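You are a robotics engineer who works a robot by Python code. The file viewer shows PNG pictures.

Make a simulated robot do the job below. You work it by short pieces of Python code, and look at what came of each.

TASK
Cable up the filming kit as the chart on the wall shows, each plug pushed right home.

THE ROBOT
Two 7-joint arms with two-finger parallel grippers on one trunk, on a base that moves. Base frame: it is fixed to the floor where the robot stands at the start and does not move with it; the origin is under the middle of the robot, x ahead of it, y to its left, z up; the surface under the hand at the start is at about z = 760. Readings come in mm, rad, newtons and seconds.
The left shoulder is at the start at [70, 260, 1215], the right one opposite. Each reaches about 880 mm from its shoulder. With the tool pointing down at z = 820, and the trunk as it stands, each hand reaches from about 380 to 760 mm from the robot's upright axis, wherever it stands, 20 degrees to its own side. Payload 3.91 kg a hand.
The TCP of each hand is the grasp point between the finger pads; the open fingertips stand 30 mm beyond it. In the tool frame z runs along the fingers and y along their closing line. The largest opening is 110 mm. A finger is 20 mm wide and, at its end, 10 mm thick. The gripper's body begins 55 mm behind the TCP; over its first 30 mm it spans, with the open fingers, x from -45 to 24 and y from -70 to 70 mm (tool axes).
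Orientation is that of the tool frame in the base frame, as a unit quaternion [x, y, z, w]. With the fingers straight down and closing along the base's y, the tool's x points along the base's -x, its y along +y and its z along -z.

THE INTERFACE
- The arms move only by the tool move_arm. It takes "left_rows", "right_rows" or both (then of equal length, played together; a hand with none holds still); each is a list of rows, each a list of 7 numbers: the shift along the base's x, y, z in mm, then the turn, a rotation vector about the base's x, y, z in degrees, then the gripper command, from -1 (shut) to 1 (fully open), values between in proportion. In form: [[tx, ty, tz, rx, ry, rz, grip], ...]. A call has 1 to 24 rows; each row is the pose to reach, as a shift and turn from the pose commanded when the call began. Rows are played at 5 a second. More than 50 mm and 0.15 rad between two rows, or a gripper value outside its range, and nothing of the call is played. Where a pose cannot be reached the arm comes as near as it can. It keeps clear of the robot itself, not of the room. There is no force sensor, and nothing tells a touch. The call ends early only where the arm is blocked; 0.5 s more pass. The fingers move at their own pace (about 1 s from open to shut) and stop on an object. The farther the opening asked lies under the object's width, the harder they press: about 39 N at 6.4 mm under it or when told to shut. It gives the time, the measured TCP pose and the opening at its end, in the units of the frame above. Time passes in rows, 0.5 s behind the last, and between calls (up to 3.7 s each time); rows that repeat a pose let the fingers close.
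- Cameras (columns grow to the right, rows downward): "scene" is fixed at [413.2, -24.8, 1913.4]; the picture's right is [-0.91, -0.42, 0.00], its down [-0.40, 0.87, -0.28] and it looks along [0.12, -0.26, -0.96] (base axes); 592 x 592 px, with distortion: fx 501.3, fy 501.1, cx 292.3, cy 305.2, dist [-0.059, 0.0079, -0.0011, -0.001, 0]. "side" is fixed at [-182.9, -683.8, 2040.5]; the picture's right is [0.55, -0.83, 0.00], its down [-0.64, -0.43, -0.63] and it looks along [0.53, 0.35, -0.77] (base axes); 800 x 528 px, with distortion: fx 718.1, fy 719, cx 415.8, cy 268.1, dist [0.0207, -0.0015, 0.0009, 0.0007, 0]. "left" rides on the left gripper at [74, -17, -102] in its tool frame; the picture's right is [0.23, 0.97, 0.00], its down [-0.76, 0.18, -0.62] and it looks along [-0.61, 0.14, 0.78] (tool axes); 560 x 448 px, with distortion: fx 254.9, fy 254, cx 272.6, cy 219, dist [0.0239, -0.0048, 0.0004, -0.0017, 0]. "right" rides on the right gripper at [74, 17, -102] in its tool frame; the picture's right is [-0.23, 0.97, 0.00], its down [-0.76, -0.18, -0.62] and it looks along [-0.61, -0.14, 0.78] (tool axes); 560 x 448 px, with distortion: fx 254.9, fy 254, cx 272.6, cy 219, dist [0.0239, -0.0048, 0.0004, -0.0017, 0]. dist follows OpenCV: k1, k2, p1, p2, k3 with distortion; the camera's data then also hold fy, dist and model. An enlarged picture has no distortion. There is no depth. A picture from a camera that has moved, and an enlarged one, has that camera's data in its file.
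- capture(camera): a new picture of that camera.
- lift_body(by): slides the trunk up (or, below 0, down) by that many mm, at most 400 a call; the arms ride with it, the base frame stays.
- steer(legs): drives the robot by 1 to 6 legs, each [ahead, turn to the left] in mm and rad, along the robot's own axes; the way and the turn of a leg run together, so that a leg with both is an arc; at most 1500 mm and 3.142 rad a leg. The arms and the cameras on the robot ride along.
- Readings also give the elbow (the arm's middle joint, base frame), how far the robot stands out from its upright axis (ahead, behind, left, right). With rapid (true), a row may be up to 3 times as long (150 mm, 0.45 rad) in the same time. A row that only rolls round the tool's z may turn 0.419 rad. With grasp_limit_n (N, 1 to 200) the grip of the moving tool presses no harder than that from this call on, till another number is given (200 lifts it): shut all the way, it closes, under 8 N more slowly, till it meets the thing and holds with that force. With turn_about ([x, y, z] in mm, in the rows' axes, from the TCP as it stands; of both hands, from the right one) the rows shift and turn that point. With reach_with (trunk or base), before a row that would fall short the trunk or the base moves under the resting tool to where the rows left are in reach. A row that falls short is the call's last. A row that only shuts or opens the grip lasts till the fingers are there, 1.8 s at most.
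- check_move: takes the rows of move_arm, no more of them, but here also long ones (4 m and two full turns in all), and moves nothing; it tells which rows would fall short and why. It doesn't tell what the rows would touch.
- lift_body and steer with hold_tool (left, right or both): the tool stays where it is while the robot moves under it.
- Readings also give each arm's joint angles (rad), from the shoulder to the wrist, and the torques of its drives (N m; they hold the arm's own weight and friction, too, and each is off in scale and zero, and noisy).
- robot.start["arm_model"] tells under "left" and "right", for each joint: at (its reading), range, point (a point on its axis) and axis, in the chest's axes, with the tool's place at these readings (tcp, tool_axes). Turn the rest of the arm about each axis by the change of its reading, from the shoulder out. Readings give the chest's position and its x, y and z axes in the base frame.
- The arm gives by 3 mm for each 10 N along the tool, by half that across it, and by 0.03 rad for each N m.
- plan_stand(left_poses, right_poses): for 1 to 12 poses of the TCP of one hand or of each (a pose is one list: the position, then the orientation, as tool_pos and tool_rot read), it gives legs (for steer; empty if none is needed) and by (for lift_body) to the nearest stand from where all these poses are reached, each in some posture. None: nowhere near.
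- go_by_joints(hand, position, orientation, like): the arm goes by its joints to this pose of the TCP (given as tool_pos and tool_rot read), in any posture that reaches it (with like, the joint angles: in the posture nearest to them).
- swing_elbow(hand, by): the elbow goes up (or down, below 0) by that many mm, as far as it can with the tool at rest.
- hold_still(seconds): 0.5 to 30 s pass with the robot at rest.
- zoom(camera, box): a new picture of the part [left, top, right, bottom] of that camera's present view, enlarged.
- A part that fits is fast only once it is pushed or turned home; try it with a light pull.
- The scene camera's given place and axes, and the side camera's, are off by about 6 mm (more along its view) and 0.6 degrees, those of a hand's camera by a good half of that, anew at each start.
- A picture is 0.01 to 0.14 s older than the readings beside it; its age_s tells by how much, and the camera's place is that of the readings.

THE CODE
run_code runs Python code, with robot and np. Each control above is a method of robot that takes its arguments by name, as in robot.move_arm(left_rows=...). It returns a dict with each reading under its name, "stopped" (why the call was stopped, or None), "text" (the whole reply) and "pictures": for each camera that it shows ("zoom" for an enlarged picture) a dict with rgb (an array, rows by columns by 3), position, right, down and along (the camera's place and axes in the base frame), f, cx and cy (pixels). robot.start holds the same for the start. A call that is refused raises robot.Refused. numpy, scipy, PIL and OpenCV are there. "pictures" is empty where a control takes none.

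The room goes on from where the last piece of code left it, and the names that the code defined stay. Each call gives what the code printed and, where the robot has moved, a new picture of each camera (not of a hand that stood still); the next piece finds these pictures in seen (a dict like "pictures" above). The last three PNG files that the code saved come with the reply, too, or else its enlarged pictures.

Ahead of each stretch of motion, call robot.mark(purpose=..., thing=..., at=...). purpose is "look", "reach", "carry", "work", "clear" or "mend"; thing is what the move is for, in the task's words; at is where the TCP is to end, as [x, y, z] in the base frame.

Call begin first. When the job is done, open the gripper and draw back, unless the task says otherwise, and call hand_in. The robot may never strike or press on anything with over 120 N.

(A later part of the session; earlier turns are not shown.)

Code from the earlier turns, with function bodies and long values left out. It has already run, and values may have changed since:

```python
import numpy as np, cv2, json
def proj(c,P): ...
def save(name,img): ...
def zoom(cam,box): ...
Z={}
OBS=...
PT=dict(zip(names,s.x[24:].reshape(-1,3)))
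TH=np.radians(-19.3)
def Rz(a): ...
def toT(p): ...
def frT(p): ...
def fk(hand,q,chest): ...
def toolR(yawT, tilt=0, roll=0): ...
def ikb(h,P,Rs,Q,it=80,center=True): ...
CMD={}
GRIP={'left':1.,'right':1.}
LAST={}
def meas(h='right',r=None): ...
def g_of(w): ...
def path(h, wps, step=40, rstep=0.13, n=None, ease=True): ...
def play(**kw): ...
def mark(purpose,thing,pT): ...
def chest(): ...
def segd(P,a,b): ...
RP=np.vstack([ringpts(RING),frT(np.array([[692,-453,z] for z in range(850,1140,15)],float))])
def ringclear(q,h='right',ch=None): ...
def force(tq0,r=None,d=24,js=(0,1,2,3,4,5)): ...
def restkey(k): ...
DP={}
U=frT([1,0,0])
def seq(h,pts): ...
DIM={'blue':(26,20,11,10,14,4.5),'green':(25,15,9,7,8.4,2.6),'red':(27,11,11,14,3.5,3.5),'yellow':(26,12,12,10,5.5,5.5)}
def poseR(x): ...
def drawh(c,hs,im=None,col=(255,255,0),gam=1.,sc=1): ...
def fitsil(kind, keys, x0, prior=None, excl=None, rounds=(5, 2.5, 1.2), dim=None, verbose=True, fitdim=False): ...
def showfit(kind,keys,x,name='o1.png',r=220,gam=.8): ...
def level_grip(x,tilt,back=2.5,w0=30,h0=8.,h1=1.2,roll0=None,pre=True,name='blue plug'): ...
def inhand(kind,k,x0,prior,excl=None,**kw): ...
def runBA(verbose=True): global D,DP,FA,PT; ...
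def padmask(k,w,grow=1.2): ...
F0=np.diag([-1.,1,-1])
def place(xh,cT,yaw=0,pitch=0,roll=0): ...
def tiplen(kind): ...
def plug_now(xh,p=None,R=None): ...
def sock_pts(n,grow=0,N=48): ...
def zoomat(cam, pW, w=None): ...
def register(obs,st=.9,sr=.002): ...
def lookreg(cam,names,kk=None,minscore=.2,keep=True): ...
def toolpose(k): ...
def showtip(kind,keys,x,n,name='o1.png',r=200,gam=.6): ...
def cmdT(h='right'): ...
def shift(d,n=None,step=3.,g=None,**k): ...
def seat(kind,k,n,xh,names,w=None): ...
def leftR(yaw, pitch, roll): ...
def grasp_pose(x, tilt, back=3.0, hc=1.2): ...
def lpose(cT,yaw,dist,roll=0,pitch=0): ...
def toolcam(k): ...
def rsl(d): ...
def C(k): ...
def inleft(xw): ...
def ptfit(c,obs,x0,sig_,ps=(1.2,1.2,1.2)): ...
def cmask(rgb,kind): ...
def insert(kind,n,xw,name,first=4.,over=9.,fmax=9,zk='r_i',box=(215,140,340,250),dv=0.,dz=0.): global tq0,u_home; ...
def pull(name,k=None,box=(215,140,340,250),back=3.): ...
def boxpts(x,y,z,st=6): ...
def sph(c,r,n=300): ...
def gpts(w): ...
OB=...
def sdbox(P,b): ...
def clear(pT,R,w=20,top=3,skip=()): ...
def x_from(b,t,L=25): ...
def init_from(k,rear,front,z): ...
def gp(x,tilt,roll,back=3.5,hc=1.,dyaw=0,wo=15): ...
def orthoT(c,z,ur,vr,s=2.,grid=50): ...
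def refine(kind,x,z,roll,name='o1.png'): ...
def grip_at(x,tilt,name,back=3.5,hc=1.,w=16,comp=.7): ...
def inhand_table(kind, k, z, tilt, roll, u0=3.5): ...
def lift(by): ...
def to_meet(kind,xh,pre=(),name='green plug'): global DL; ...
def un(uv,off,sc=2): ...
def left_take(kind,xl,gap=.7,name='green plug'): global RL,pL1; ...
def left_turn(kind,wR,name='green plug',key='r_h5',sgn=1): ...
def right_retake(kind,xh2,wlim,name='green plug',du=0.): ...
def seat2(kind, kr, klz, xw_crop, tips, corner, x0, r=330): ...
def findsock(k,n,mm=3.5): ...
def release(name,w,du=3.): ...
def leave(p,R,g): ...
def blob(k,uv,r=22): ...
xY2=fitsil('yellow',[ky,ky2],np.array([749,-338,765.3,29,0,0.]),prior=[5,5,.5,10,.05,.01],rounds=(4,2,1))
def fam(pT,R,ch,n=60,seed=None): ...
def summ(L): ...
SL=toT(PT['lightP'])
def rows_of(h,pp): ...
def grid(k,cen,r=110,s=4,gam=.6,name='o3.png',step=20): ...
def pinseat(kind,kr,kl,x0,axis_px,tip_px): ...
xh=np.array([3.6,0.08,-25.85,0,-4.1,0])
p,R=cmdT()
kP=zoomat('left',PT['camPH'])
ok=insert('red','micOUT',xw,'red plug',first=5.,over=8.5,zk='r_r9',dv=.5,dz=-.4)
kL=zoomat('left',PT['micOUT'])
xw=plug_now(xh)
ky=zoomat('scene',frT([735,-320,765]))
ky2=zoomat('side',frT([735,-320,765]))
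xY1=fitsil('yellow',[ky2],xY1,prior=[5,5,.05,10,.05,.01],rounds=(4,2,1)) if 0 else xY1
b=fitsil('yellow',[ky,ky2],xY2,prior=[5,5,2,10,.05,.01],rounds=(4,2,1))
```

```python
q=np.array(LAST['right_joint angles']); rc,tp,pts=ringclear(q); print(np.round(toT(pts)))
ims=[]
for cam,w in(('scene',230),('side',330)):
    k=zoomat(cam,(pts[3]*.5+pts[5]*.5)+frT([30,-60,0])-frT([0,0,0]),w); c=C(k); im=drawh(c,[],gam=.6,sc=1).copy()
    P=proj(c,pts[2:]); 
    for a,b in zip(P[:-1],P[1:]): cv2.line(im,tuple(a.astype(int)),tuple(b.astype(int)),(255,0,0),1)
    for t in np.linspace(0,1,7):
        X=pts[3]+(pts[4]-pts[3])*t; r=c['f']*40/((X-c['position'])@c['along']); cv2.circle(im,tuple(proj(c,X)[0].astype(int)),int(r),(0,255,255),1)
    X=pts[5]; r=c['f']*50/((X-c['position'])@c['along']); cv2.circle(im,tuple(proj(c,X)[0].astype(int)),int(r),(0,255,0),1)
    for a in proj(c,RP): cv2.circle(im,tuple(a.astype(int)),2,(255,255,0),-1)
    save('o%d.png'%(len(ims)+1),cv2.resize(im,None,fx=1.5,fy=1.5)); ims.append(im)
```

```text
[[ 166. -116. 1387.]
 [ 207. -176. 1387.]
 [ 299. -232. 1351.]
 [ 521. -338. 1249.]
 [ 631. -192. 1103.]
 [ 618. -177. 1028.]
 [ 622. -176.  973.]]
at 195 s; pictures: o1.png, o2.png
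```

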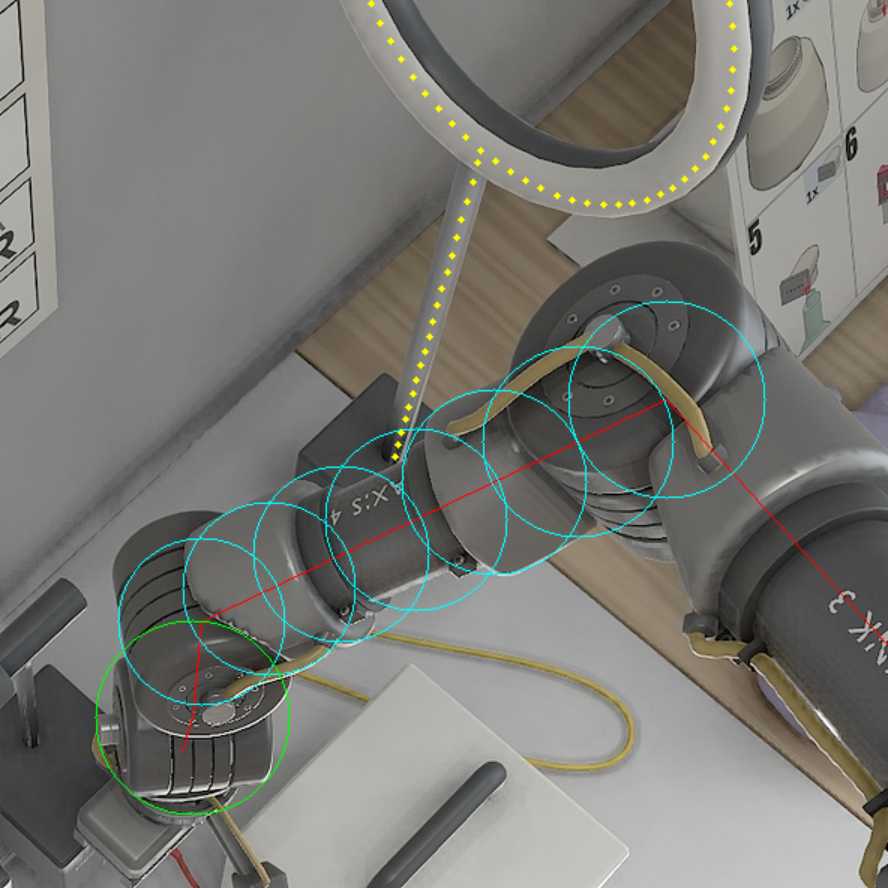

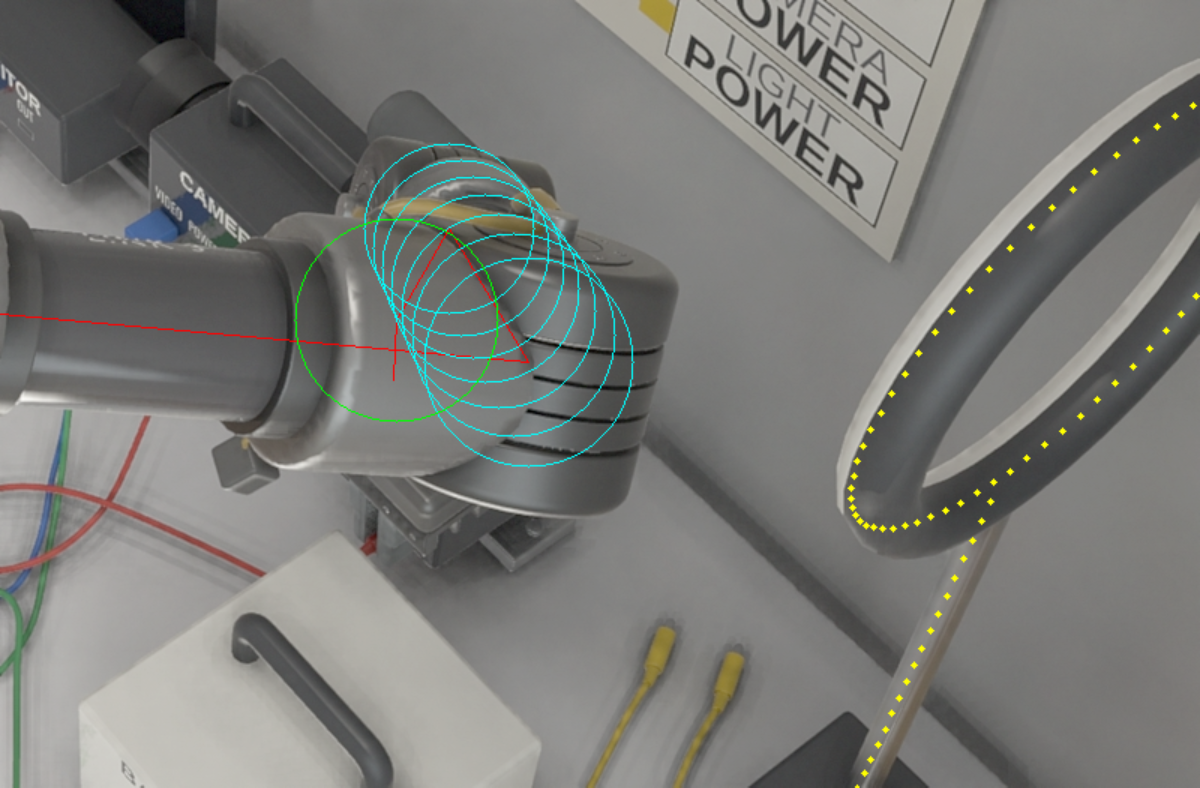

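```python
def ringreal(q,ch=None):
    tp,Rt,pts,axs=fk('right',q,ch or chest())
    segs=[(pts[3]-axs[3]*15,pts[3]+axs[3]*15,60),(pts[3],pts[4],38),(pts[4]-axs[4]*20,pts[4]+axs[4]*20,48),(pts[4],pts[5],42),(pts[5]-axs[5]*20,pts[5]+axs[5]*20,46),(pts[5],tp-Rt[:,2]*90,45)]
    ring=RP[toT(RP)[:,2]>1128]; pole=RP[toT(RP)[:,2]<=1140]
    return np.round([min(segd(ring,a,b)-r-15,segd(pole,a,b)-r-8) for a,b,r in segs]),pts
def simq(rp,q,ch,show=True,w=10):
    out=[]
    for p_,R_,g_ in rp:
        Q,m,_=ikb('right',(ch[1].T@(p_-ch[0]))[None],(ch[1].T@R_)[None],np.array(q,float)[None],center=False); q=Q[0]; rc,pts=ringreal(q,ch)
        out.append(q)
        if show: print(np.round(toT(p_)),'m %.2f'%m[0],'ring',rc,'elb',np.round(toT(pts[3])),clear(toT(p_),R_,w,top=1))
    return out
def plan(start,wps,**k):
    CM=dict(CMD); GR=dict(GRIP); CMD['right']=(frT(start[0]),start[1]); GRIP['right']=start[2]
    try: return path('right',wps,**k)
    finally: CMD.update(CM); GRIP.update(GR)
xY1=np.array([730.7,-303.,765.3,28.5,0,0]); xY2=np.array([748.8,-337.6,765.3,28.5,0,0])
for tilt in(7,8):
  for dy in(0,-6,-12):
    pg,Rg=grasp_pose(xY2+[0,0,0,dy,0,0],tilt,back=2.5,hc=1.); print(tilt,dy,np.round(pg),clear(pg,Rg,22))
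p,R=cmdT(); g=g_of(17); p=p+[4,0,0]
w1=[(p+[-6,0,22],R,g),([628,-205,905],toolR(5,4),g),([660,-285,920],toolR(18,7),g_of(22))]
rp1=plan((p,R,g),w1); q=simq(rp1,LAST['right_joint angles'],chest(),w=20)[-1]
ch=(chest()[0]+[0,0,-60],chest()[1])
pg,Rg=grasp_pose(xY2+[0,0,0,-6,0,0],7.5,back=2.5,hc=1.); phov=toT(frT(pg)-Rg[:,2]*22)
print('lift'); rp2=plan((np.array([660,-285,860.]),toolR(18,7),g),[(phov+[-14,6,14],Rg,g),(phov,Rg,g),(pg,Rg,g)]); q=simq(rp2,q,ch,w=22)[-1]
xhy=np.array([3,0,-26.3,0,-7.5,0.]); pp,Rp=place(xhy,SL-[10+tiplen('yellow'),0,0]); ph,Rh=place(xhy,SL-[13,0,0])
print('to light'); rp3=plan((pg,Rg,-1),[(pg+[-8,2,30],Rg,-1),([650,-350,842],toolR(12,7.5),-1),([606,-405,840],toolR(3,7.5),-1),(pp,Rp,-1),(ph+[5,0,0],Rh,-1)]); q=simq(rp3,q,ch)[-1]
```

```text
7 0 [ 744. -340.  792.] [(6.5, 'rail', 'light'), (13.7, 'housing', 'light'), (27.4, 'cam', 'light')]
7 -6 [ 743. -340.  792.] [(6.7, 'rail', 'light'), (13.9, 'housing', 'light'), (32.5, 'box', 'wall')]
7 -12 [ 743. -339.  792.] [(8.4, 'rail', 'light'), (14.5, 'housing', 'light'), (33.7, 'box', 'wall')]
8 0 [ 743. -341.  792.] [(5.3, 'rail', 'light'), (13.0, 'housing', 'light'), (25.4, 'cam', 'light')]
8 -6 [ 743. -340.  792.] [(6.1, 'rail', 'light'), (13.2, 'housing', 'light'), (32.9, 'finger', 'light')]
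8 -12 [ 743. -339.  792.] [(7.9, 'rail', 'light'), (13.9, 'housing', 'light'), (34.3, 'finger', 'light')]
[ 628. -173.  854.] m 0.50 ring [ 45.  67. 191. 208. 224. 235.] elb [ 523. -342. 1257.] [(7.9, 'finger', 'plugOUT')]
[ 627. -189.  882.] m 0.52 ring [ 31.  53. 172. 189. 200. 215.] elb [ 519. -363. 1277.] [(11.1, 'finger', 'mic')]
[ 630. -209.  906.] m 0.50 ring [ 23.  45. 150. 166. 173. 187.] elb [ 511. -384. 1296.] [(25.5, 'finger', 'mic')]
[ 642. -240.  912.] m 0.55 ring [ 23.  40. 116. 134. 141. 154.] elb [ 502. -401. 1307.] [(33.2, 'box', 'mictail')]
[ 654. -270.  917.] m 0.60 ring [ 28.  31.  84. 103. 109. 121.] elb [ 493. -416. 1317.] [(46.0, 'box', 'mictail')]
[ 660. -285.  920.] m 0.62 ring [ 32.  25.  69.  88.  92. 104.] elb [ 488. -422. 1322.] [(57.2, 'box', 'mictail')]
lift
[ 672. -294.  854.] m 0.64 ring [ 17.  25.  64.  85.  96. 104.] elb [ 491. -418. 1258.] [(47.9, 'rail', 'battery')]
[ 697. -313.  842.] m 0.67 ring [15. 24. 51. 73. 71. 80.] elb [ 498. -407. 1248.] [(43.0, 'cam', 'battery')]
[ 722. -331.  830.] m 0.61 ring [17. 27. 41. 63. 49. 60.] elb [ 506. -391. 1235.] [(36.5, 'cam', 'battery')]
[ 741. -341.  808.] m 0.38 ring [33. 45. 40. 56. 41. 53.] elb [ 517. -363. 1212.] [(13.2, 'rail', 'light')]
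[ 743. -340.  792.] m 0.30 ring [45. 58. 43. 57. 42. 54.] elb [ 519. -350. 1198.] [(6.4, 'rail', 'light')]
to light
[ 738. -339.  810.] m 0.42 ring [31. 42. 40. 57. 42. 54.] elb [ 515. -367. 1215.] [(15.8, 'rail', 'light')]
[ 710. -341.  828.] m 0.65 ring [17. 22. 31. 53. 42. 50.] elb [ 499. -402. 1237.] [(29.4, 'cam', 'battery')]
[ 674. -347.  836.] m 0.74 ring [23. 15. 27. 49. 53. 54.] elb [ 480. -430. 1255.] [(34.3, 'wrist', 'pole')]
[ 642. -360.  842.] m 0.79 ring [38. 16. 19. 40. 61. 57.] elb [ 464. -450. 1271.] [(21.3, 'rail', 'battery')]
[ 618. -390.  841.] m 0.88 ring [53. 19. 13. 32. 56. 53.] elb [ 450. -464. 1284.] [(14.0, 'rail', 'battery')]
[ 607. -423.  835.] m 0.88 ring [61. 25. 17. 32. 47. 48.] elb [ 443. -471. 1289.] [(27.3, 'finger', 'light')]
[ 615. -454.  827.] m 0.88 ring [58. 26. 23. 34. 31. 35.] elb [ 444. -469. 1283.] [(19.7, 'finger', 'light')]
[ 634. -454.  827.] m 0.81 ring [50. 16. 13. 24. 12. 17.] elb [ 451. -462. 1275.] [(0.7, 'finger', 'light')]
at 195 s; pictures: none, as the robot has not moved
```

```python
def boxedges(b):
    (u0,u1),(v0,v1),(z0,z1)=b; P=np.array([[u,v,z] for u in(u0,u1) for v in(v0,v1) for z in(z0,z1)],float)
    return [(P[i],P[j]) for i in range(8) for j in range(i) if (P[i]!=P[j]).sum()==1]
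ims=[]
for cam in('side','scene'):
    k=zoomat(cam,frT([690,-450,815])); c=C(k); im=drawh(c,[],gam=.5,sc=1).copy()
    for a,b in boxedges(OB['light']): A,B=proj(c,frT(np.array([a,b]))); cv2.line(im,tuple(A.astype(int)),tuple(B.astype(int)),(255,255,0),1)
    cv2.polylines(im,[proj(c,sock_pts('lightP')).astype(np.int32)],True,(0,255,255),1)
    ims.append(im); save('o%d.png'%len(ims),im)
print(OBS.get('lightP'))
```

```text
[('side_light', (315, 352)), ('r_light', (194, 117))]
at 195 s; pictures: o1.png, o2.png
```

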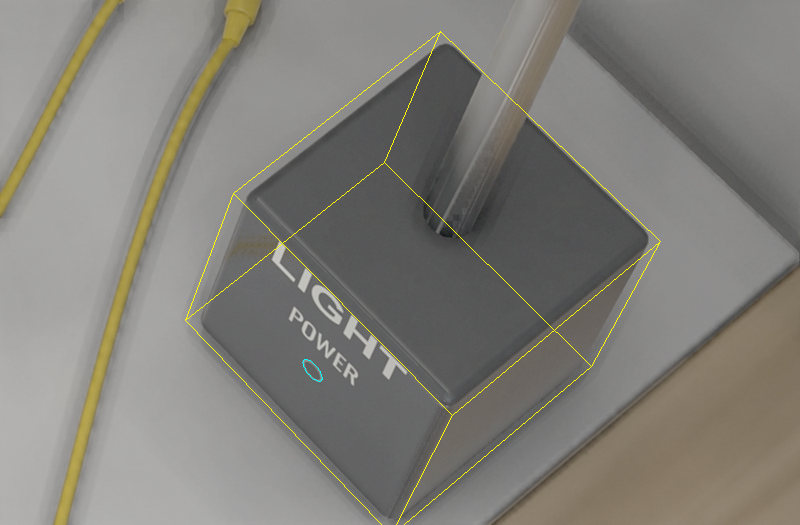

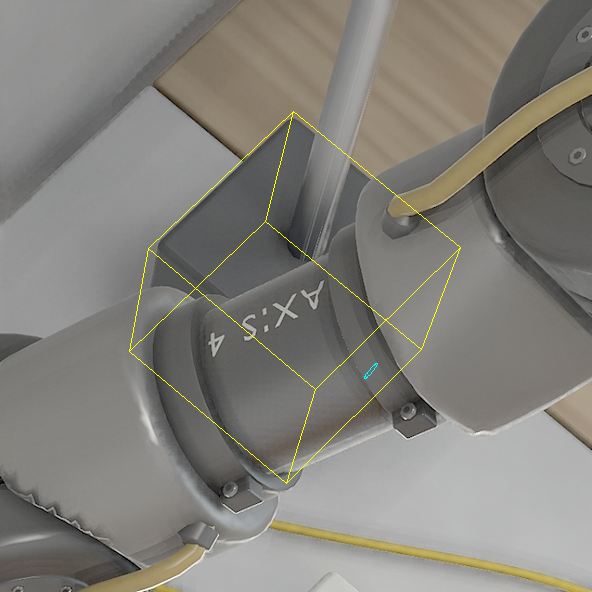

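```python
p,R=cmdT(); p=p+[3.8,0,0]; g=g_of(17)
mark('clear','red plug',[660,-285,920])
rel=seq('right',[(p,R,g)]*3+[(p+[-1.5,0,8],R,g)])
w1=[(p+[-6,0,24],R,g),([628,-205,905],toolR(5,4),g),([660,-285,920],toolR(16,7),g_of(22))]
rp=rel+plan((p+[-1.5,0,8],R,g),w1,step=36)
t=robot.check_move(right_rows=rows_of('right',rp))['text']; print(t)
if 'every row is in reach' in t:
    play(right=rp); q=np.array(LAST['right_joint angles']); print(ringreal(q)[0], 'after lift',ringreal(q,(chest()[0]+[0,0,-60],chest()[1]))[0],ringreal(q,(chest()[0]+[0,0,-30],chest()[1]))[0])
    pg,Rg=grasp_pose(xY2+[0,0,0,-7,0,0],8,back=2.5,hc=1.); phov=toT(frT(pg)-Rg[:,2]*22)
    if ringreal(q,(chest()[0]+[0,0,-60],chest()[1]))[0].min()>10:
        mark('reach','yellow plug',phov); lift(-60)
        wps=[(phov+[-14,6,14],Rg,g_of(22)),(phov,Rg,g_of(22))]; rp=path('right',wps,step=34)
        simq(rp,LAST['right_joint angles'],chest(),w=22)
        t=robot.check_move(right_rows=rows_of('right',rp))['text']; print(t)
        if 'every row is in reach' in t:
            play(right=rp); print(ringreal(np.array(LAST['right_joint angles']))[0])
            xY2m=refine('yellow',xY2,765.3,0)
```

```text
every row is in reach
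right t 198.1 T [ 656.7 -286.3  919. ] err [-3.3 -1.3 -1. ] [ 0.59 -0.05  0.  ] w 22.1 q [ 0.92  1.35 -1.54  1.54 -0.84 -0.16  2.02] elb [ 484. -426. 1320.] tq [11.98, 12.4, 5.11, -0.05, 0.19, -0.03, 0.08]
[ 35.  25.  64.  83.  91. 102.] after lift [ 22.  29.  68.  88. 107. 115.] [ 26.  25.  63.  84. 104. 113.]
left t 199.4 T [459.  456.3 916.4] err [-1.   1.3  1.4] [-0.01  0.17 -0.03] w 30.0 q [ 1.13  0.51 -1.6   1.16 -0.49  0.36 -1.88] elb [  81.  562. 1180.] tq [23.58, 1.48, 8.13, 1.36, 1.29, 0.5, -0.03]
right t 199.4 T [ 658.7 -286.6  858.7] err [-1.3 -1.6 -1.3] [ 0.59 -0.05  0.  ] w 22.1 q [ 0.97  1.35 -1.61  1.54 -0.83 -0.15  2.03] elb [ 486. -422. 1262.] tq [11.12, 11.25, 4.75, -0.12, 0.38, 0.02, 0.05]
[ 670. -293.  855.] m 0.64 ring [ 20.  28.  66.  87.  99. 107.] elb [ 489. -416. 1259.] [(47.9, 'rail', 'battery')]
[ 691. -308.  845.] m 0.67 ring [18. 26. 55. 76. 78. 86.] elb [ 494. -408. 1252.] [(45.6, 'cam', 'battery')]
[ 711. -324.  835.] m 0.68 ring [19. 27. 45. 68. 58. 68.] elb [ 500. -396. 1242.] [(36.2, 'cam', 'battery')]
[ 731. -337.  823.] m 0.51 ring [25. 34. 38. 57. 43. 54.] elb [ 508. -379. 1228.] [(28.0, 'rail', 'light')]
[ 740. -341.  814.] m 0.40 ring [33. 43. 38. 55. 40. 52.] elb [ 513. -365. 1218.] [(17.9, 'rail', 'light')]
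every row is in reach
right t 200.9 T [ 737.  -342.   813.3] err [-3.2 -1.  -0.6] [0.14 0.14 0.11] w 22.1 q [ 0.93  1.15 -1.64  0.91 -0.74  0.17  1.65] elb [ 514. -369. 1218.] tq [14.46, 13.88, 3.3, -1.52, 0.24, 0.02, 0.11]
[32. 42. 37. 54. 39. 51.]
yellow [ 750.82 -336.6   765.29   28.41    0.01   -0.  ] dim [26.  10.6 10.6] {'r_a108': (195, 0.17)}
at 201 s; pictures: scene, right, left, side, o1.png
```

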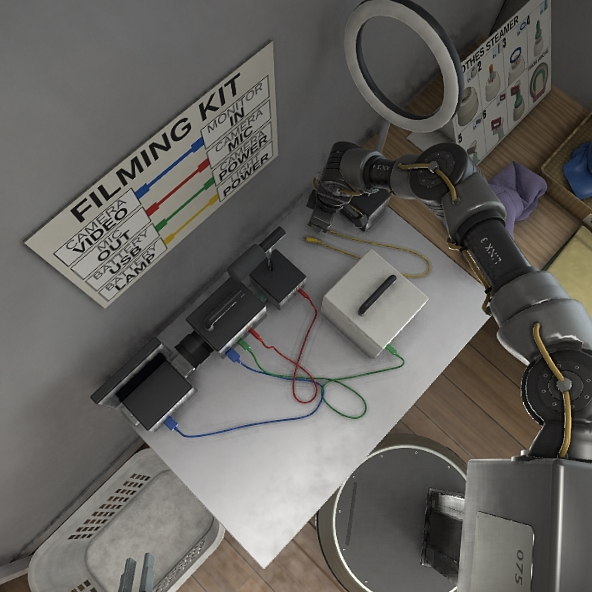

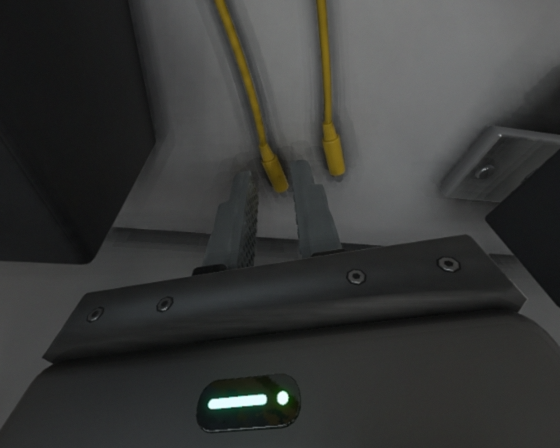

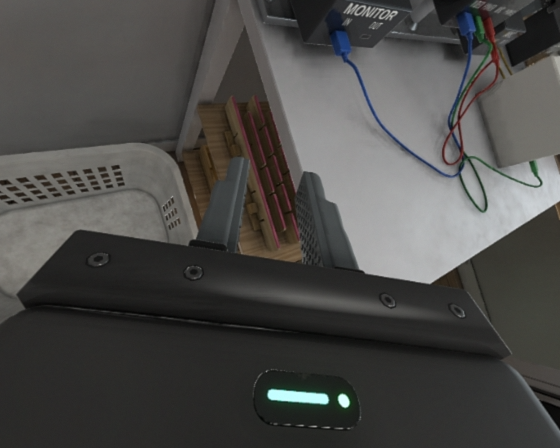

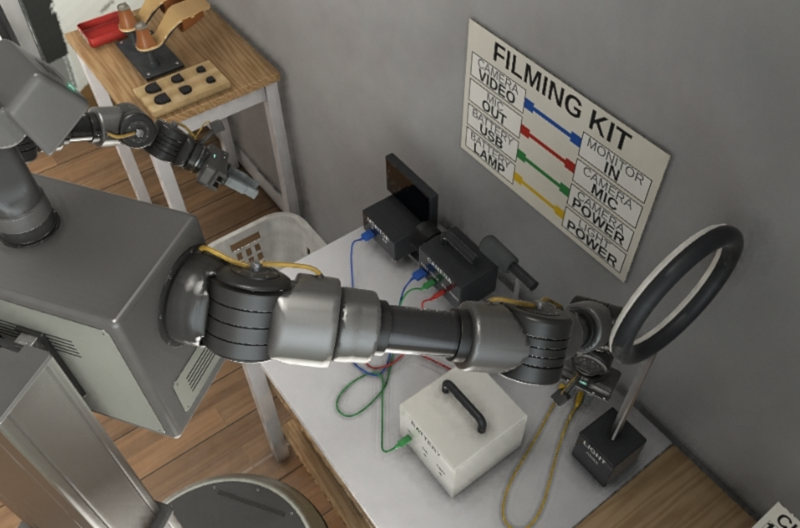

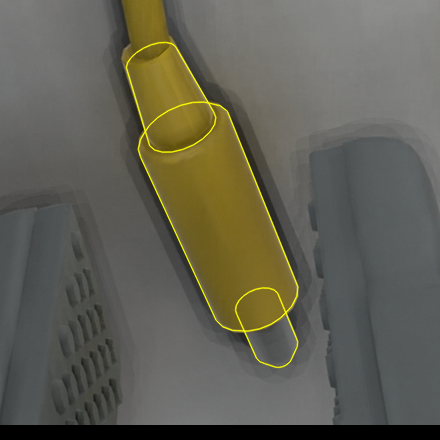

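```python
k1=zoomat('right',frT(xY1[:3])); k2='r_a108'
a1=fitsil('yellow',[k1],xY1,prior=[5,5,.05,10,.05,.01],rounds=(3,1.5,.8),excl={k1:padmask(k1,LAST['right_gripper_width'],.9)})
s1=fitsil('yellow',['sc_a69'],xY1,prior=[5,5,.01,10,.05,.01],rounds=(2,1),fitdim=True); s2=fitsil('yellow',['sc_a69'],xY2,prior=[5,5,.01,10,.05,.01],rounds=(2,1),fitdim=True)
t1=fitsil('yellow',['side_a103'],xY1,prior=[5,5,.01,10,.05,.01],rounds=(2,1),fitdim=True); t2=fitsil('yellow',['side_a103'],xY2,prior=[5,5,.01,10,.05,.01],rounds=(2,1),fitdim=True)
b1=fitsil('yellow',[k1],a1,prior=[20,20,.01,10,.05,.01],rounds=(1.5,.8),fitdim=True); b2=fitsil('yellow',[k2],xY2m,prior=[20,20,.01,10,.05,.01],rounds=(1.5,.8),fitdim=True)
print('spacing hand',np.linalg.norm(b1[:2]-b2[:2]),'scene',np.linalg.norm(s1[:2]-s2[:2]),'side',np.linalg.norm(t1[:2]-t2[:2]))
for tilt in(8,):
    pg,Rg=grasp_pose(np.r_[750.0,-337.0,765.3,21.5,0,0],tilt,back=2.5,hc=1.2); print(pg,clear(pg,Rg,20))
```

```text
yellow [ 732.   -301.67  765.3    28.18    0.     -0.  ] dim [26.  10.6 10.6] {'r_a109': (159, 0.17)}
yellow [ 731.07 -303.36  765.3    28.57    0.      0.  ] dim [25.43  9.95 10.6 ] {'sc_a69': (172, 0.12)}
yellow [ 749.86 -338.11  765.3    28.52   -0.      0.  ] dim [25.59  9.91 10.6 ] {'sc_a69': (172, 0.12)}
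yellow [ 730.43 -302.66  765.3    28.53    0.     -0.  ] dim [26.31 10.32 10.6 ] {'side_a103': (191, 0.09)}
yellow [ 749.16 -337.42  765.3    28.56    0.     -0.  ] dim [26.52 10.26 10.6 ] {'side_a103': (196, 0.1)}
yellow [ 731.91 -301.67  765.3    28.43   -0.     -0.  ] dim [26.63 10.22 10.6 ] {'r_a109': (159, 0.05)}
yellow [ 750.71 -336.6   765.29   28.49    0.01   -0.  ] dim [26.73 10.18 10.6 ] {'r_a108': (195, 0.06)}
spacing hand 39.66798018171569 scene 39.50451626970632 side 39.48713269953751
[ 744.143 -339.307  792.3  ] [(6.9, 'rail', 'light'), (13.7, 'housing', 'light'), (33.1, 'box', 'wall')]
at 201 s; pictures: 572_zoom.png
```

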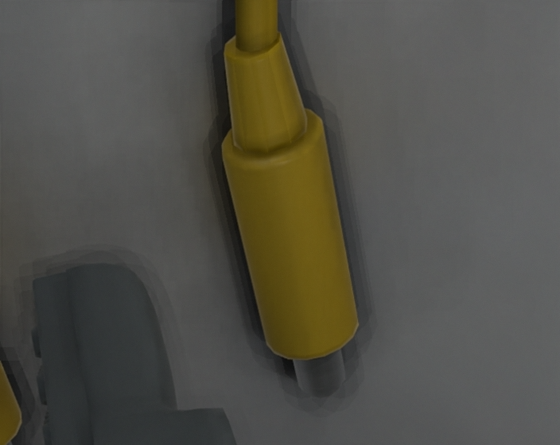

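```python
DIM['yellow']=(26,10,10,9.5,5.5,5.5)
xY2=np.array([750.3,-336.8,765.,28.5,0,0]); tqh=np.array(LAST['right_joint torques'])
pg,Rg=grip_at(xY2+[0,0,0,-6,0,0],8,'yellow plug',back=2.5,hc=.8,w=20)
print('F',force(tqh),LAST['right_gripper_width'])
Z['r_y1']=zoom('right',[222,135,322,225]); Z['T:r_y1']=Z['r_y1']
pm,Rm=meas(); A=Rz(TH).T@Rm@F0; xh=np.r_[A.T@(xY2[:3]-toT(pm)),0,-8,0]; print(xh); xh[1]=0.08
showfit('yellow',['T:r_y1'],xh,r=260,gam=.6)
kS=zoomat('side',frT(xY2[:3]+[0,-30,30])); save('o2.png',Z[kS]['rgb'])
```

```text
right t 202.2 T [ 745.5 -338.5  791.7] err [-1.2 -0.  -0.2] [0.13 0.26 0.26] w 20.5 q [ 0.9   1.07 -1.66  0.77 -0.71  0.23  1.61] elb [ 518. -345. 1196.] tq [15.28, 13.87, 2.51, -1.88, 0.38, 0.01, 0.09]
right t 203.0 T [ 745.6 -338.7  791.7] err [-1.1 -0.2 -0.2] [0.13 0.26 0.26] w 9.1 q [ 0.9   1.07 -1.66  0.77 -0.71  0.23  1.61] elb [ 518. -345. 1196.] tq [14.64, 13.35, 2.42, -1.4, 0.29, 0.13, 0.09]
F [ 0.1  0.4 -1. ] 9.1
[  1.347  -0.165 -27.134   0.     -8.      0.   ]
at 203 s; pictures: scene, right, side, o1.png, o2.png
```

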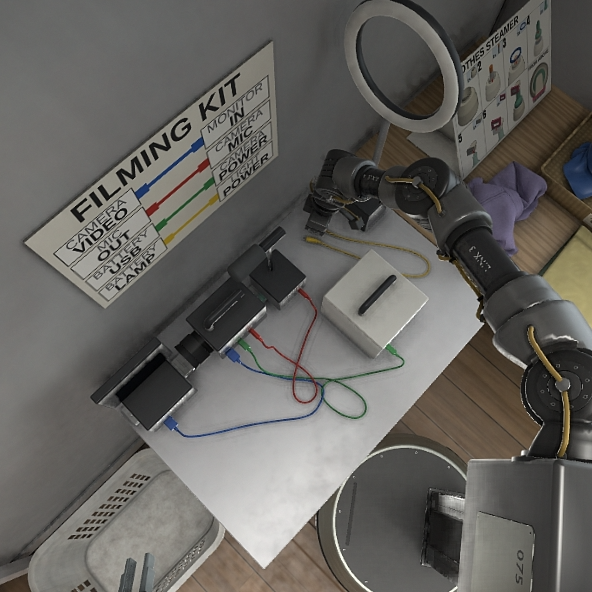

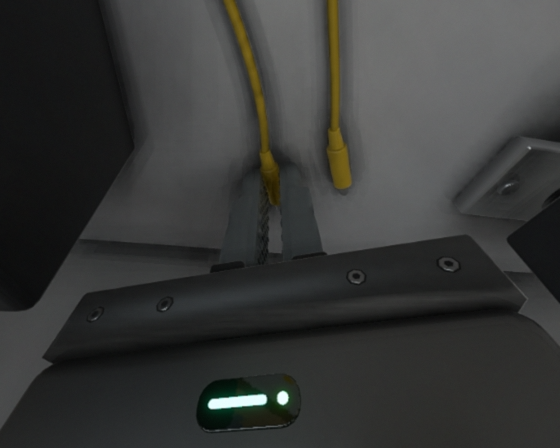

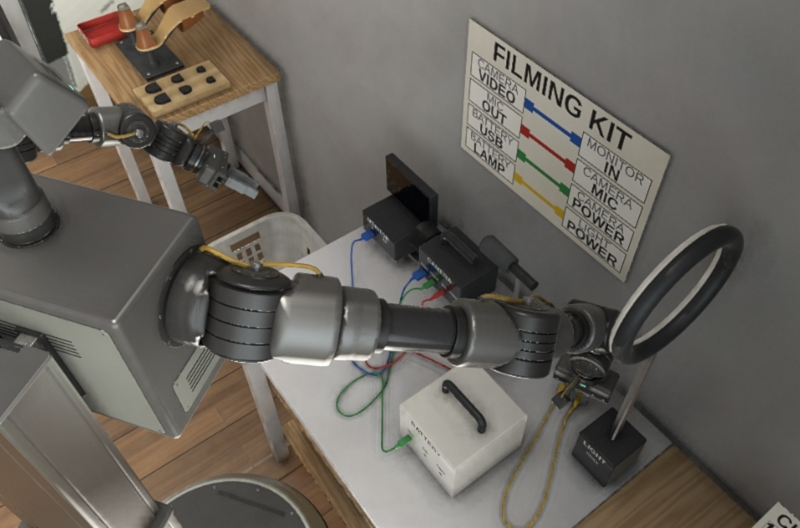

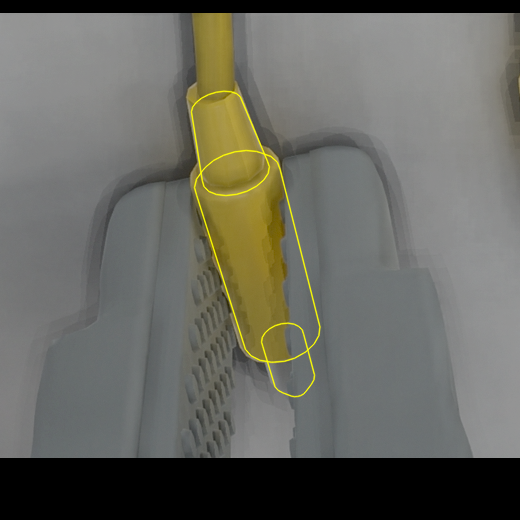

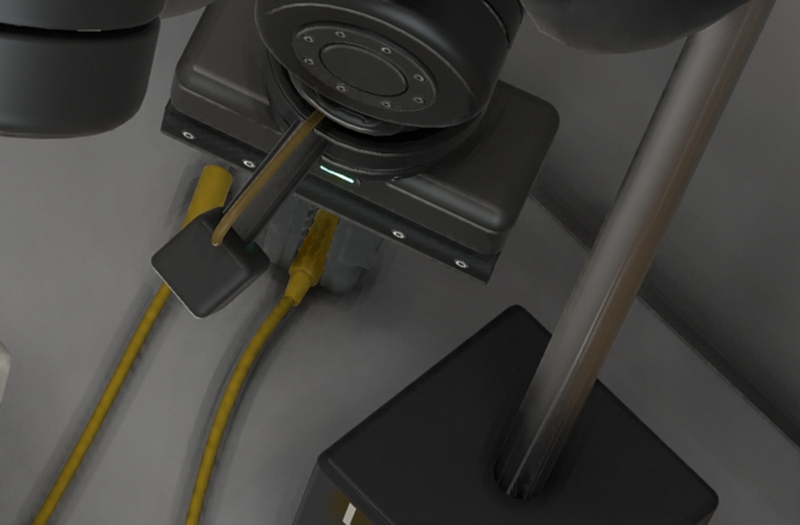

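```python
xh=np.array([0.9,0.05,-27.,0,-8,0.]); Z['ring0']=zoom('side',[660,200,780,280])
p,R=cmdT(); pp,Rp=place(xh,SL-[13+tiplen('yellow'),-6.5,0])
wps=[(p+[-8,3,28],R,-1),([655,-345,843],toolR(12,8),-1),([606,-398,843],toolR(3,8),-1),(pp,Rp,-1)]
rp=path('right',wps,step=30); simq(rp,LAST['right_joint angles'],chest())
print([np.round(plug_now(xh,p_,R_)[:3]+poseR(plug_now(xh,p_,R_))[:,0]*tiplen('yellow')).tolist() for p_,R_,_ in rp])
t=robot.check_move(right_rows=rows_of('right',rp))['text']; print(t)
```

```text
[ 743. -337.  805.] m 0.35 ring [40. 51. 43. 59. 44. 56.] elb [ 516. -356. 1208.] [(12.1, 'rail', 'light')]
[ 728. -337.  823.] m 0.52 ring [24. 33. 37. 57. 44. 54.] elb [ 506. -382. 1227.] [(27.8, 'rail', 'light')]
[ 703. -340.  830.] m 0.69 ring [20. 22. 32. 56. 46. 53.] elb [ 492. -406. 1241.] [(29.3, 'cam', 'battery')]
[ 677. -342.  837.] m 0.74 ring [25. 18. 30. 52. 55. 58.] elb [ 480. -426. 1254.] [(36.4, 'cam', 'battery')]
[ 653. -348.  843.] m 0.77 ring [34. 18. 26. 47. 65. 62.] elb [ 468. -441. 1266.] [(29.1, 'rail', 'battery')]
[ 634. -367.  843.] m 0.82 ring [45. 18. 17. 38. 62. 57.] elb [ 457. -453. 1276.] [(18.5, 'rail', 'battery')]
[ 616. -387.  843.] m 0.88 ring [56. 22. 14. 34. 60. 57.] elb [ 447. -464. 1286.] [(16.2, 'rail', 'battery')]
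[ 607. -409.  840.] m 0.87 ring [63. 25. 16. 33. 56. 54.] elb [ 441. -469. 1291.] [(18.6, 'rail', 'battery')]
[ 608. -435.  832.] m 0.88 ring [62. 28. 21. 35. 44. 45.] elb [ 440. -469. 1288.] [(26.7, 'finger', 'light')]
[ 609. -447.  828.] m 0.88 ring [62. 31. 26. 38. 40. 43.] elb [ 440. -469. 1286.] [(26.2, 'finger', 'light')]
[[768.0, -327.0, 778.0], [754.0, -327.0, 796.0], [729.0, -331.0, 803.0], [703.0, -336.0, 810.0], [679.0, -342.0, 816.0], [661.0, -363.0, 816.0], [643.0, -385.0, 816.0], [634.0, -408.0, 813.0], [635.0, -434.0, 805.0], [636.0, -447.0, 802.0]]
every row is in reach
at 203 s; pictures: scene, side, 579_zoom.png
```

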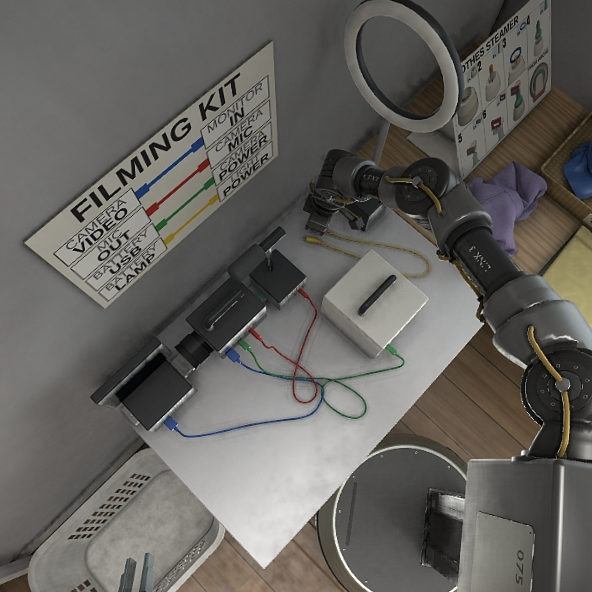

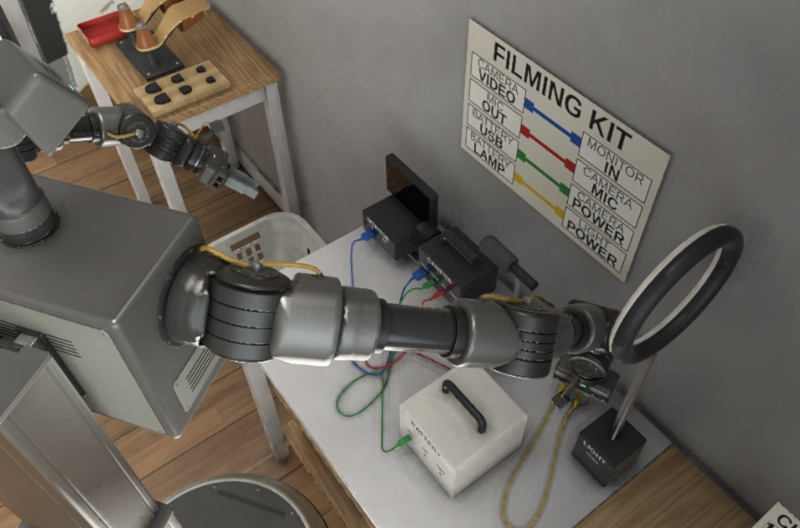

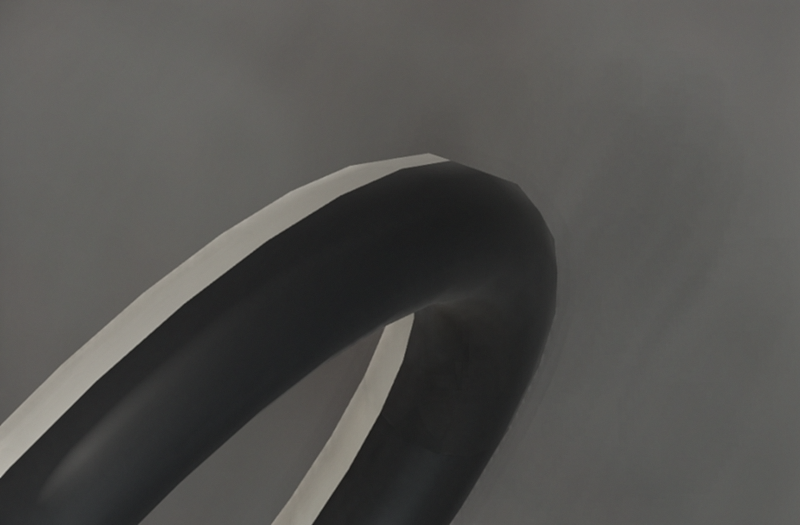

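```python
wps=[(p+[-8,3,28],R,-1),([655,-345,842],toolR(12,11),-1),([606,-398,842],toolR(3,11.5),-1),(pp,Rp,-1)]
rp=path('right',wps,step=28); simq(rp,LAST['right_joint angles'],chest())
t=robot.check_move(right_rows=rows_of('right',rp))['text']; print(t)
if 'every row is in reach' in t:
    mark('carry','yellow plug',pp); play(right=rp); print(ringreal(np.array(LAST['right_joint angles']))[0])
    Z['r_y2']=zoom('right',[215,140,340,250]); Z['r_y2w']=zoom('right',[165,120,375,290]); kL=zoomat('left',PT['lightP']); kS=zoomat('side',PT['lightP'])
    xw=plug_now(xh); showtip('yellow',['r_y2',kL,kS],xw,'lightP',r=230); save('o2.png',drawh(C('r_y2w'),[],gam=.55))
```

```text
[ 743. -337.  805.] m 0.35 ring [40. 51. 43. 59. 44. 56.] elb [ 516. -356. 1208.] [(12.1, 'rail', 'light')]
[ 728. -337.  823.] m 0.53 ring [24. 32. 36. 57. 44. 54.] elb [ 505. -383. 1227.] [(27.4, 'rail', 'light')]
[ 703. -340.  829.] m 0.72 ring [20. 21. 31. 56. 46. 53.] elb [ 490. -410. 1242.] [(26.3, 'cam', 'battery')]
[ 677. -342.  836.] m 0.80 ring [27. 19. 29. 50. 57. 58.] elb [ 475. -431. 1256.] [(31.3, 'cam', 'battery')]
[ 653. -348.  842.] m 0.85 ring [39. 21. 26. 47. 69. 64.] elb [ 463. -447. 1269.] [(25.5, 'rail', 'battery')]
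[ 634. -367.  842.] m 0.91 ring [50. 24. 21. 41. 67. 59.] elb [ 452. -458. 1279.] [(14.7, 'rail', 'battery')]
[ 616. -387.  842.] m 0.89 ring [61. 29. 22. 41. 68. 61.] elb [ 443. -468. 1289.] [(13.3, 'rail', 'battery')]
[ 607. -409.  839.] m 0.87 ring [66. 33. 24. 40. 64. 58.] elb [ 438. -472. 1293.] [(17.1, 'rail', 'battery')]
[ 608. -435.  832.] m 0.87 ring [64. 31. 24. 38. 47. 47.] elb [ 439. -470. 1289.] [(26.3, 'finger', 'light')]
[ 609. -447.  828.] m 0.88 ring [62. 31. 26. 38. 40. 43.] elb [ 440. -469. 1286.] [(26.2, 'finger', 'light')]
every row is in reach
right t 205.5 T [ 605.  -450.   827.6] err [-3.7 -2.5 -0.6] [ 0.22 -0.22  0.15] w 9.1 q [ 0.6   1.52 -1.62  1.42 -0.42  0.02  2.13] elb [ 439. -473. 1287.] tq [6.25, 20.0, 2.98, -1.32, 0.25, 0.03, 0.02]
[64. 34. 29. 41. 44. 47.]
at 206 s; pictures: scene, right, side, o1.png, o2.png
```

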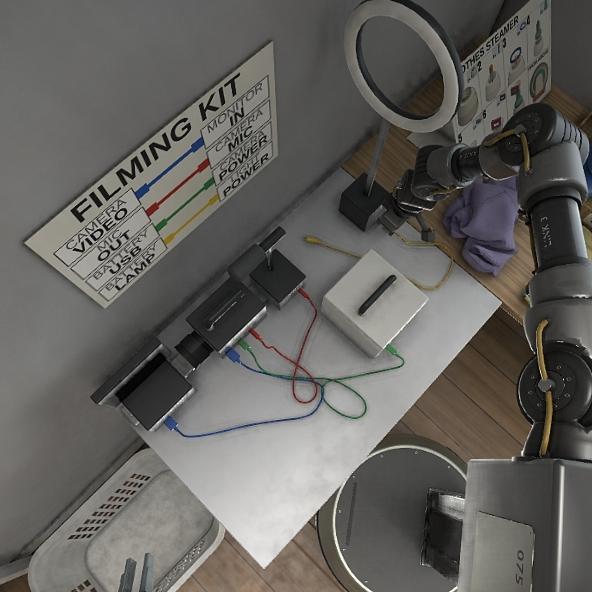

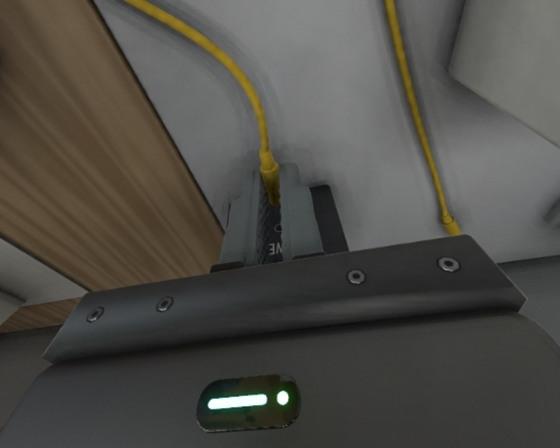

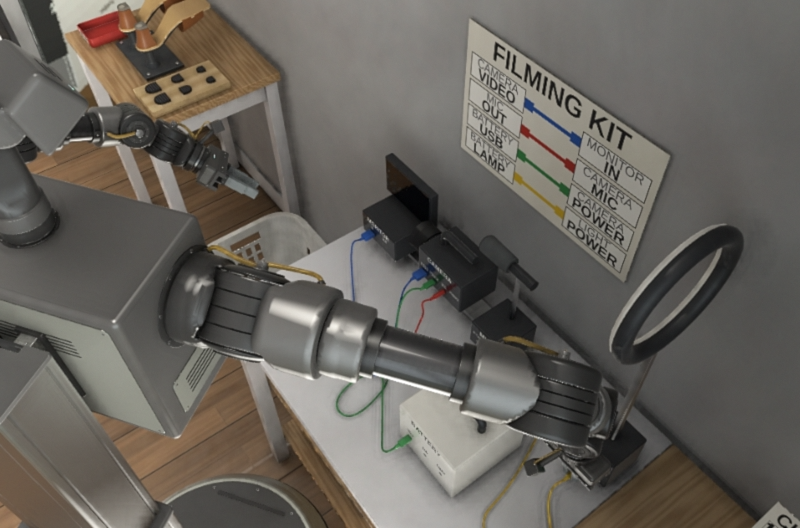

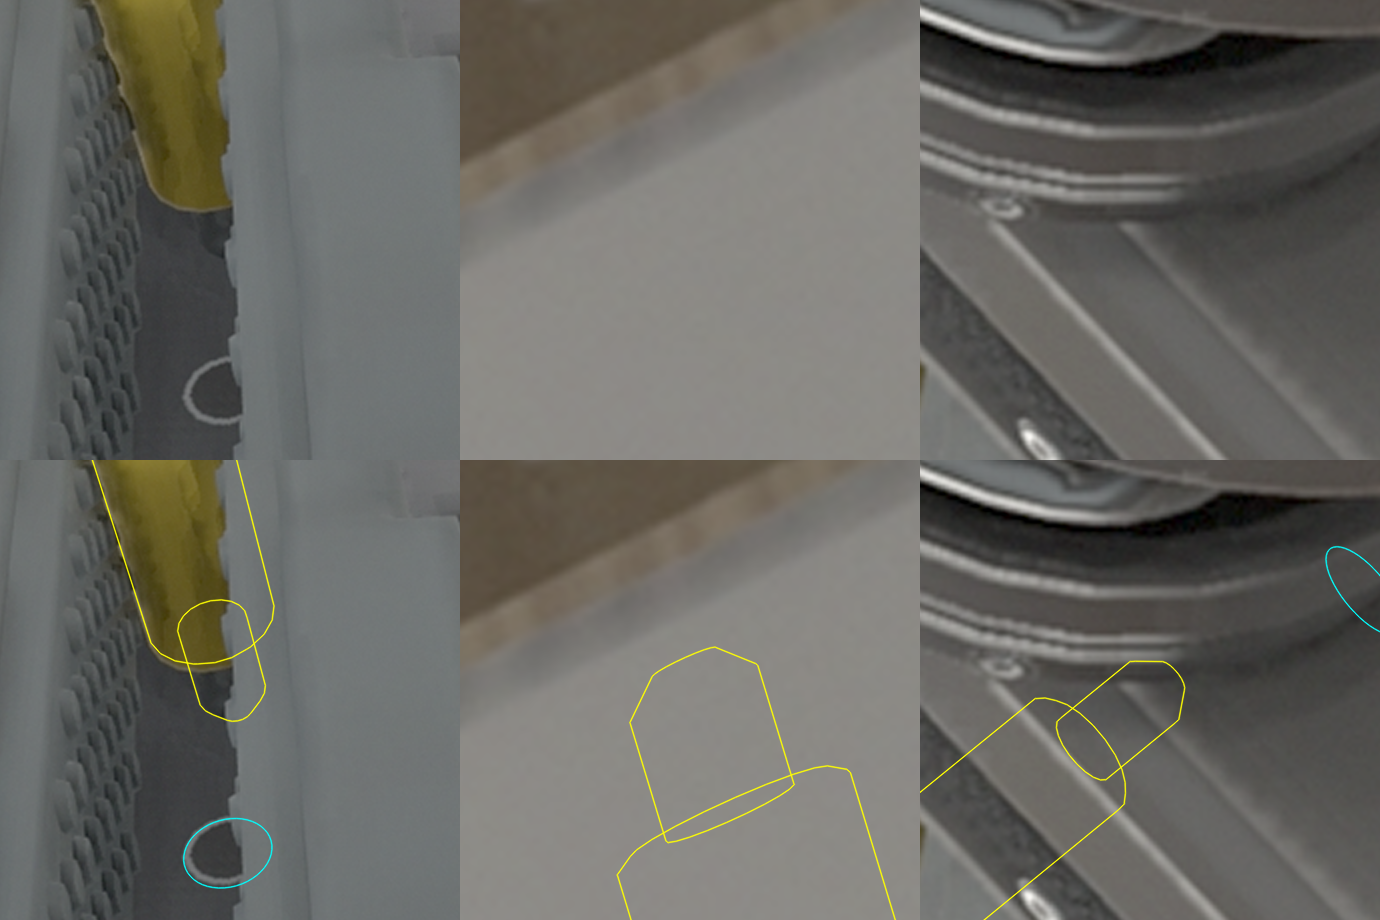

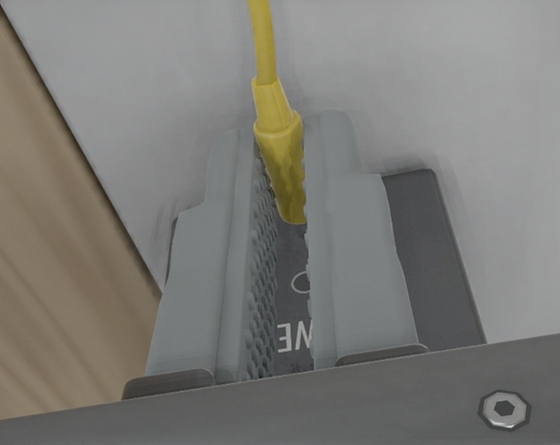

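```python
kC=zoomat('scene',PT['lightP']-U*10)
xh=inhand('yellow','r_y2',xh,[5,.05,.01,.1,.05,.01],excl=padmask('r_y2',LAST['right_gripper_width']),rounds=(1.5,1,.7))
xw=plug_now(xh); print(xw, xw[:3]+poseR(xw)[:,0]*tiplen('yellow')-toT(PT['lightP']))
showtip('yellow',[kC],xw,'lightP',r=330,name='o2.png',gam=.5)
print(findsock(kC,'lightP'))
Z['ring1']=zoom('side',[660,200,780,280])
def imshift(a,b):
    A,B=[cv2.cvtColor(Z[k]['rgb'],cv2.COLOR_RGB2GRAY).astype(np.float32) for k in(a,b)]
    W_=np.eye(2,3,dtype=np.float32); cc,W_=cv2.findTransformECC(A,B,W_,cv2.MOTION_TRANSLATION); return W_[:,2],cc
print('ring shift px (about 0.17 mm each)',imshift('ring0','ring1'))
```

```text
yellow [  1.13  -0.09 -27.     0.    -8.    -0.  ] dim [26. 10. 10.] {'T:r_y2': (86, 0.05)}
[ 610.019 -449.99   801.039    0.146    0.225    0.224] [-16.322   3.99   -0.49 ]
(array([284.131, 280.613]), np.float64(0.00019752855313790157), array([ 1.032, -3.198]))
ring shift px (about 0.17 mm each) (array([ 0.09 , -0.087], dtype=float32), 0.9975355744974865)
at 206 s; pictures: o1.png, o2.png
```

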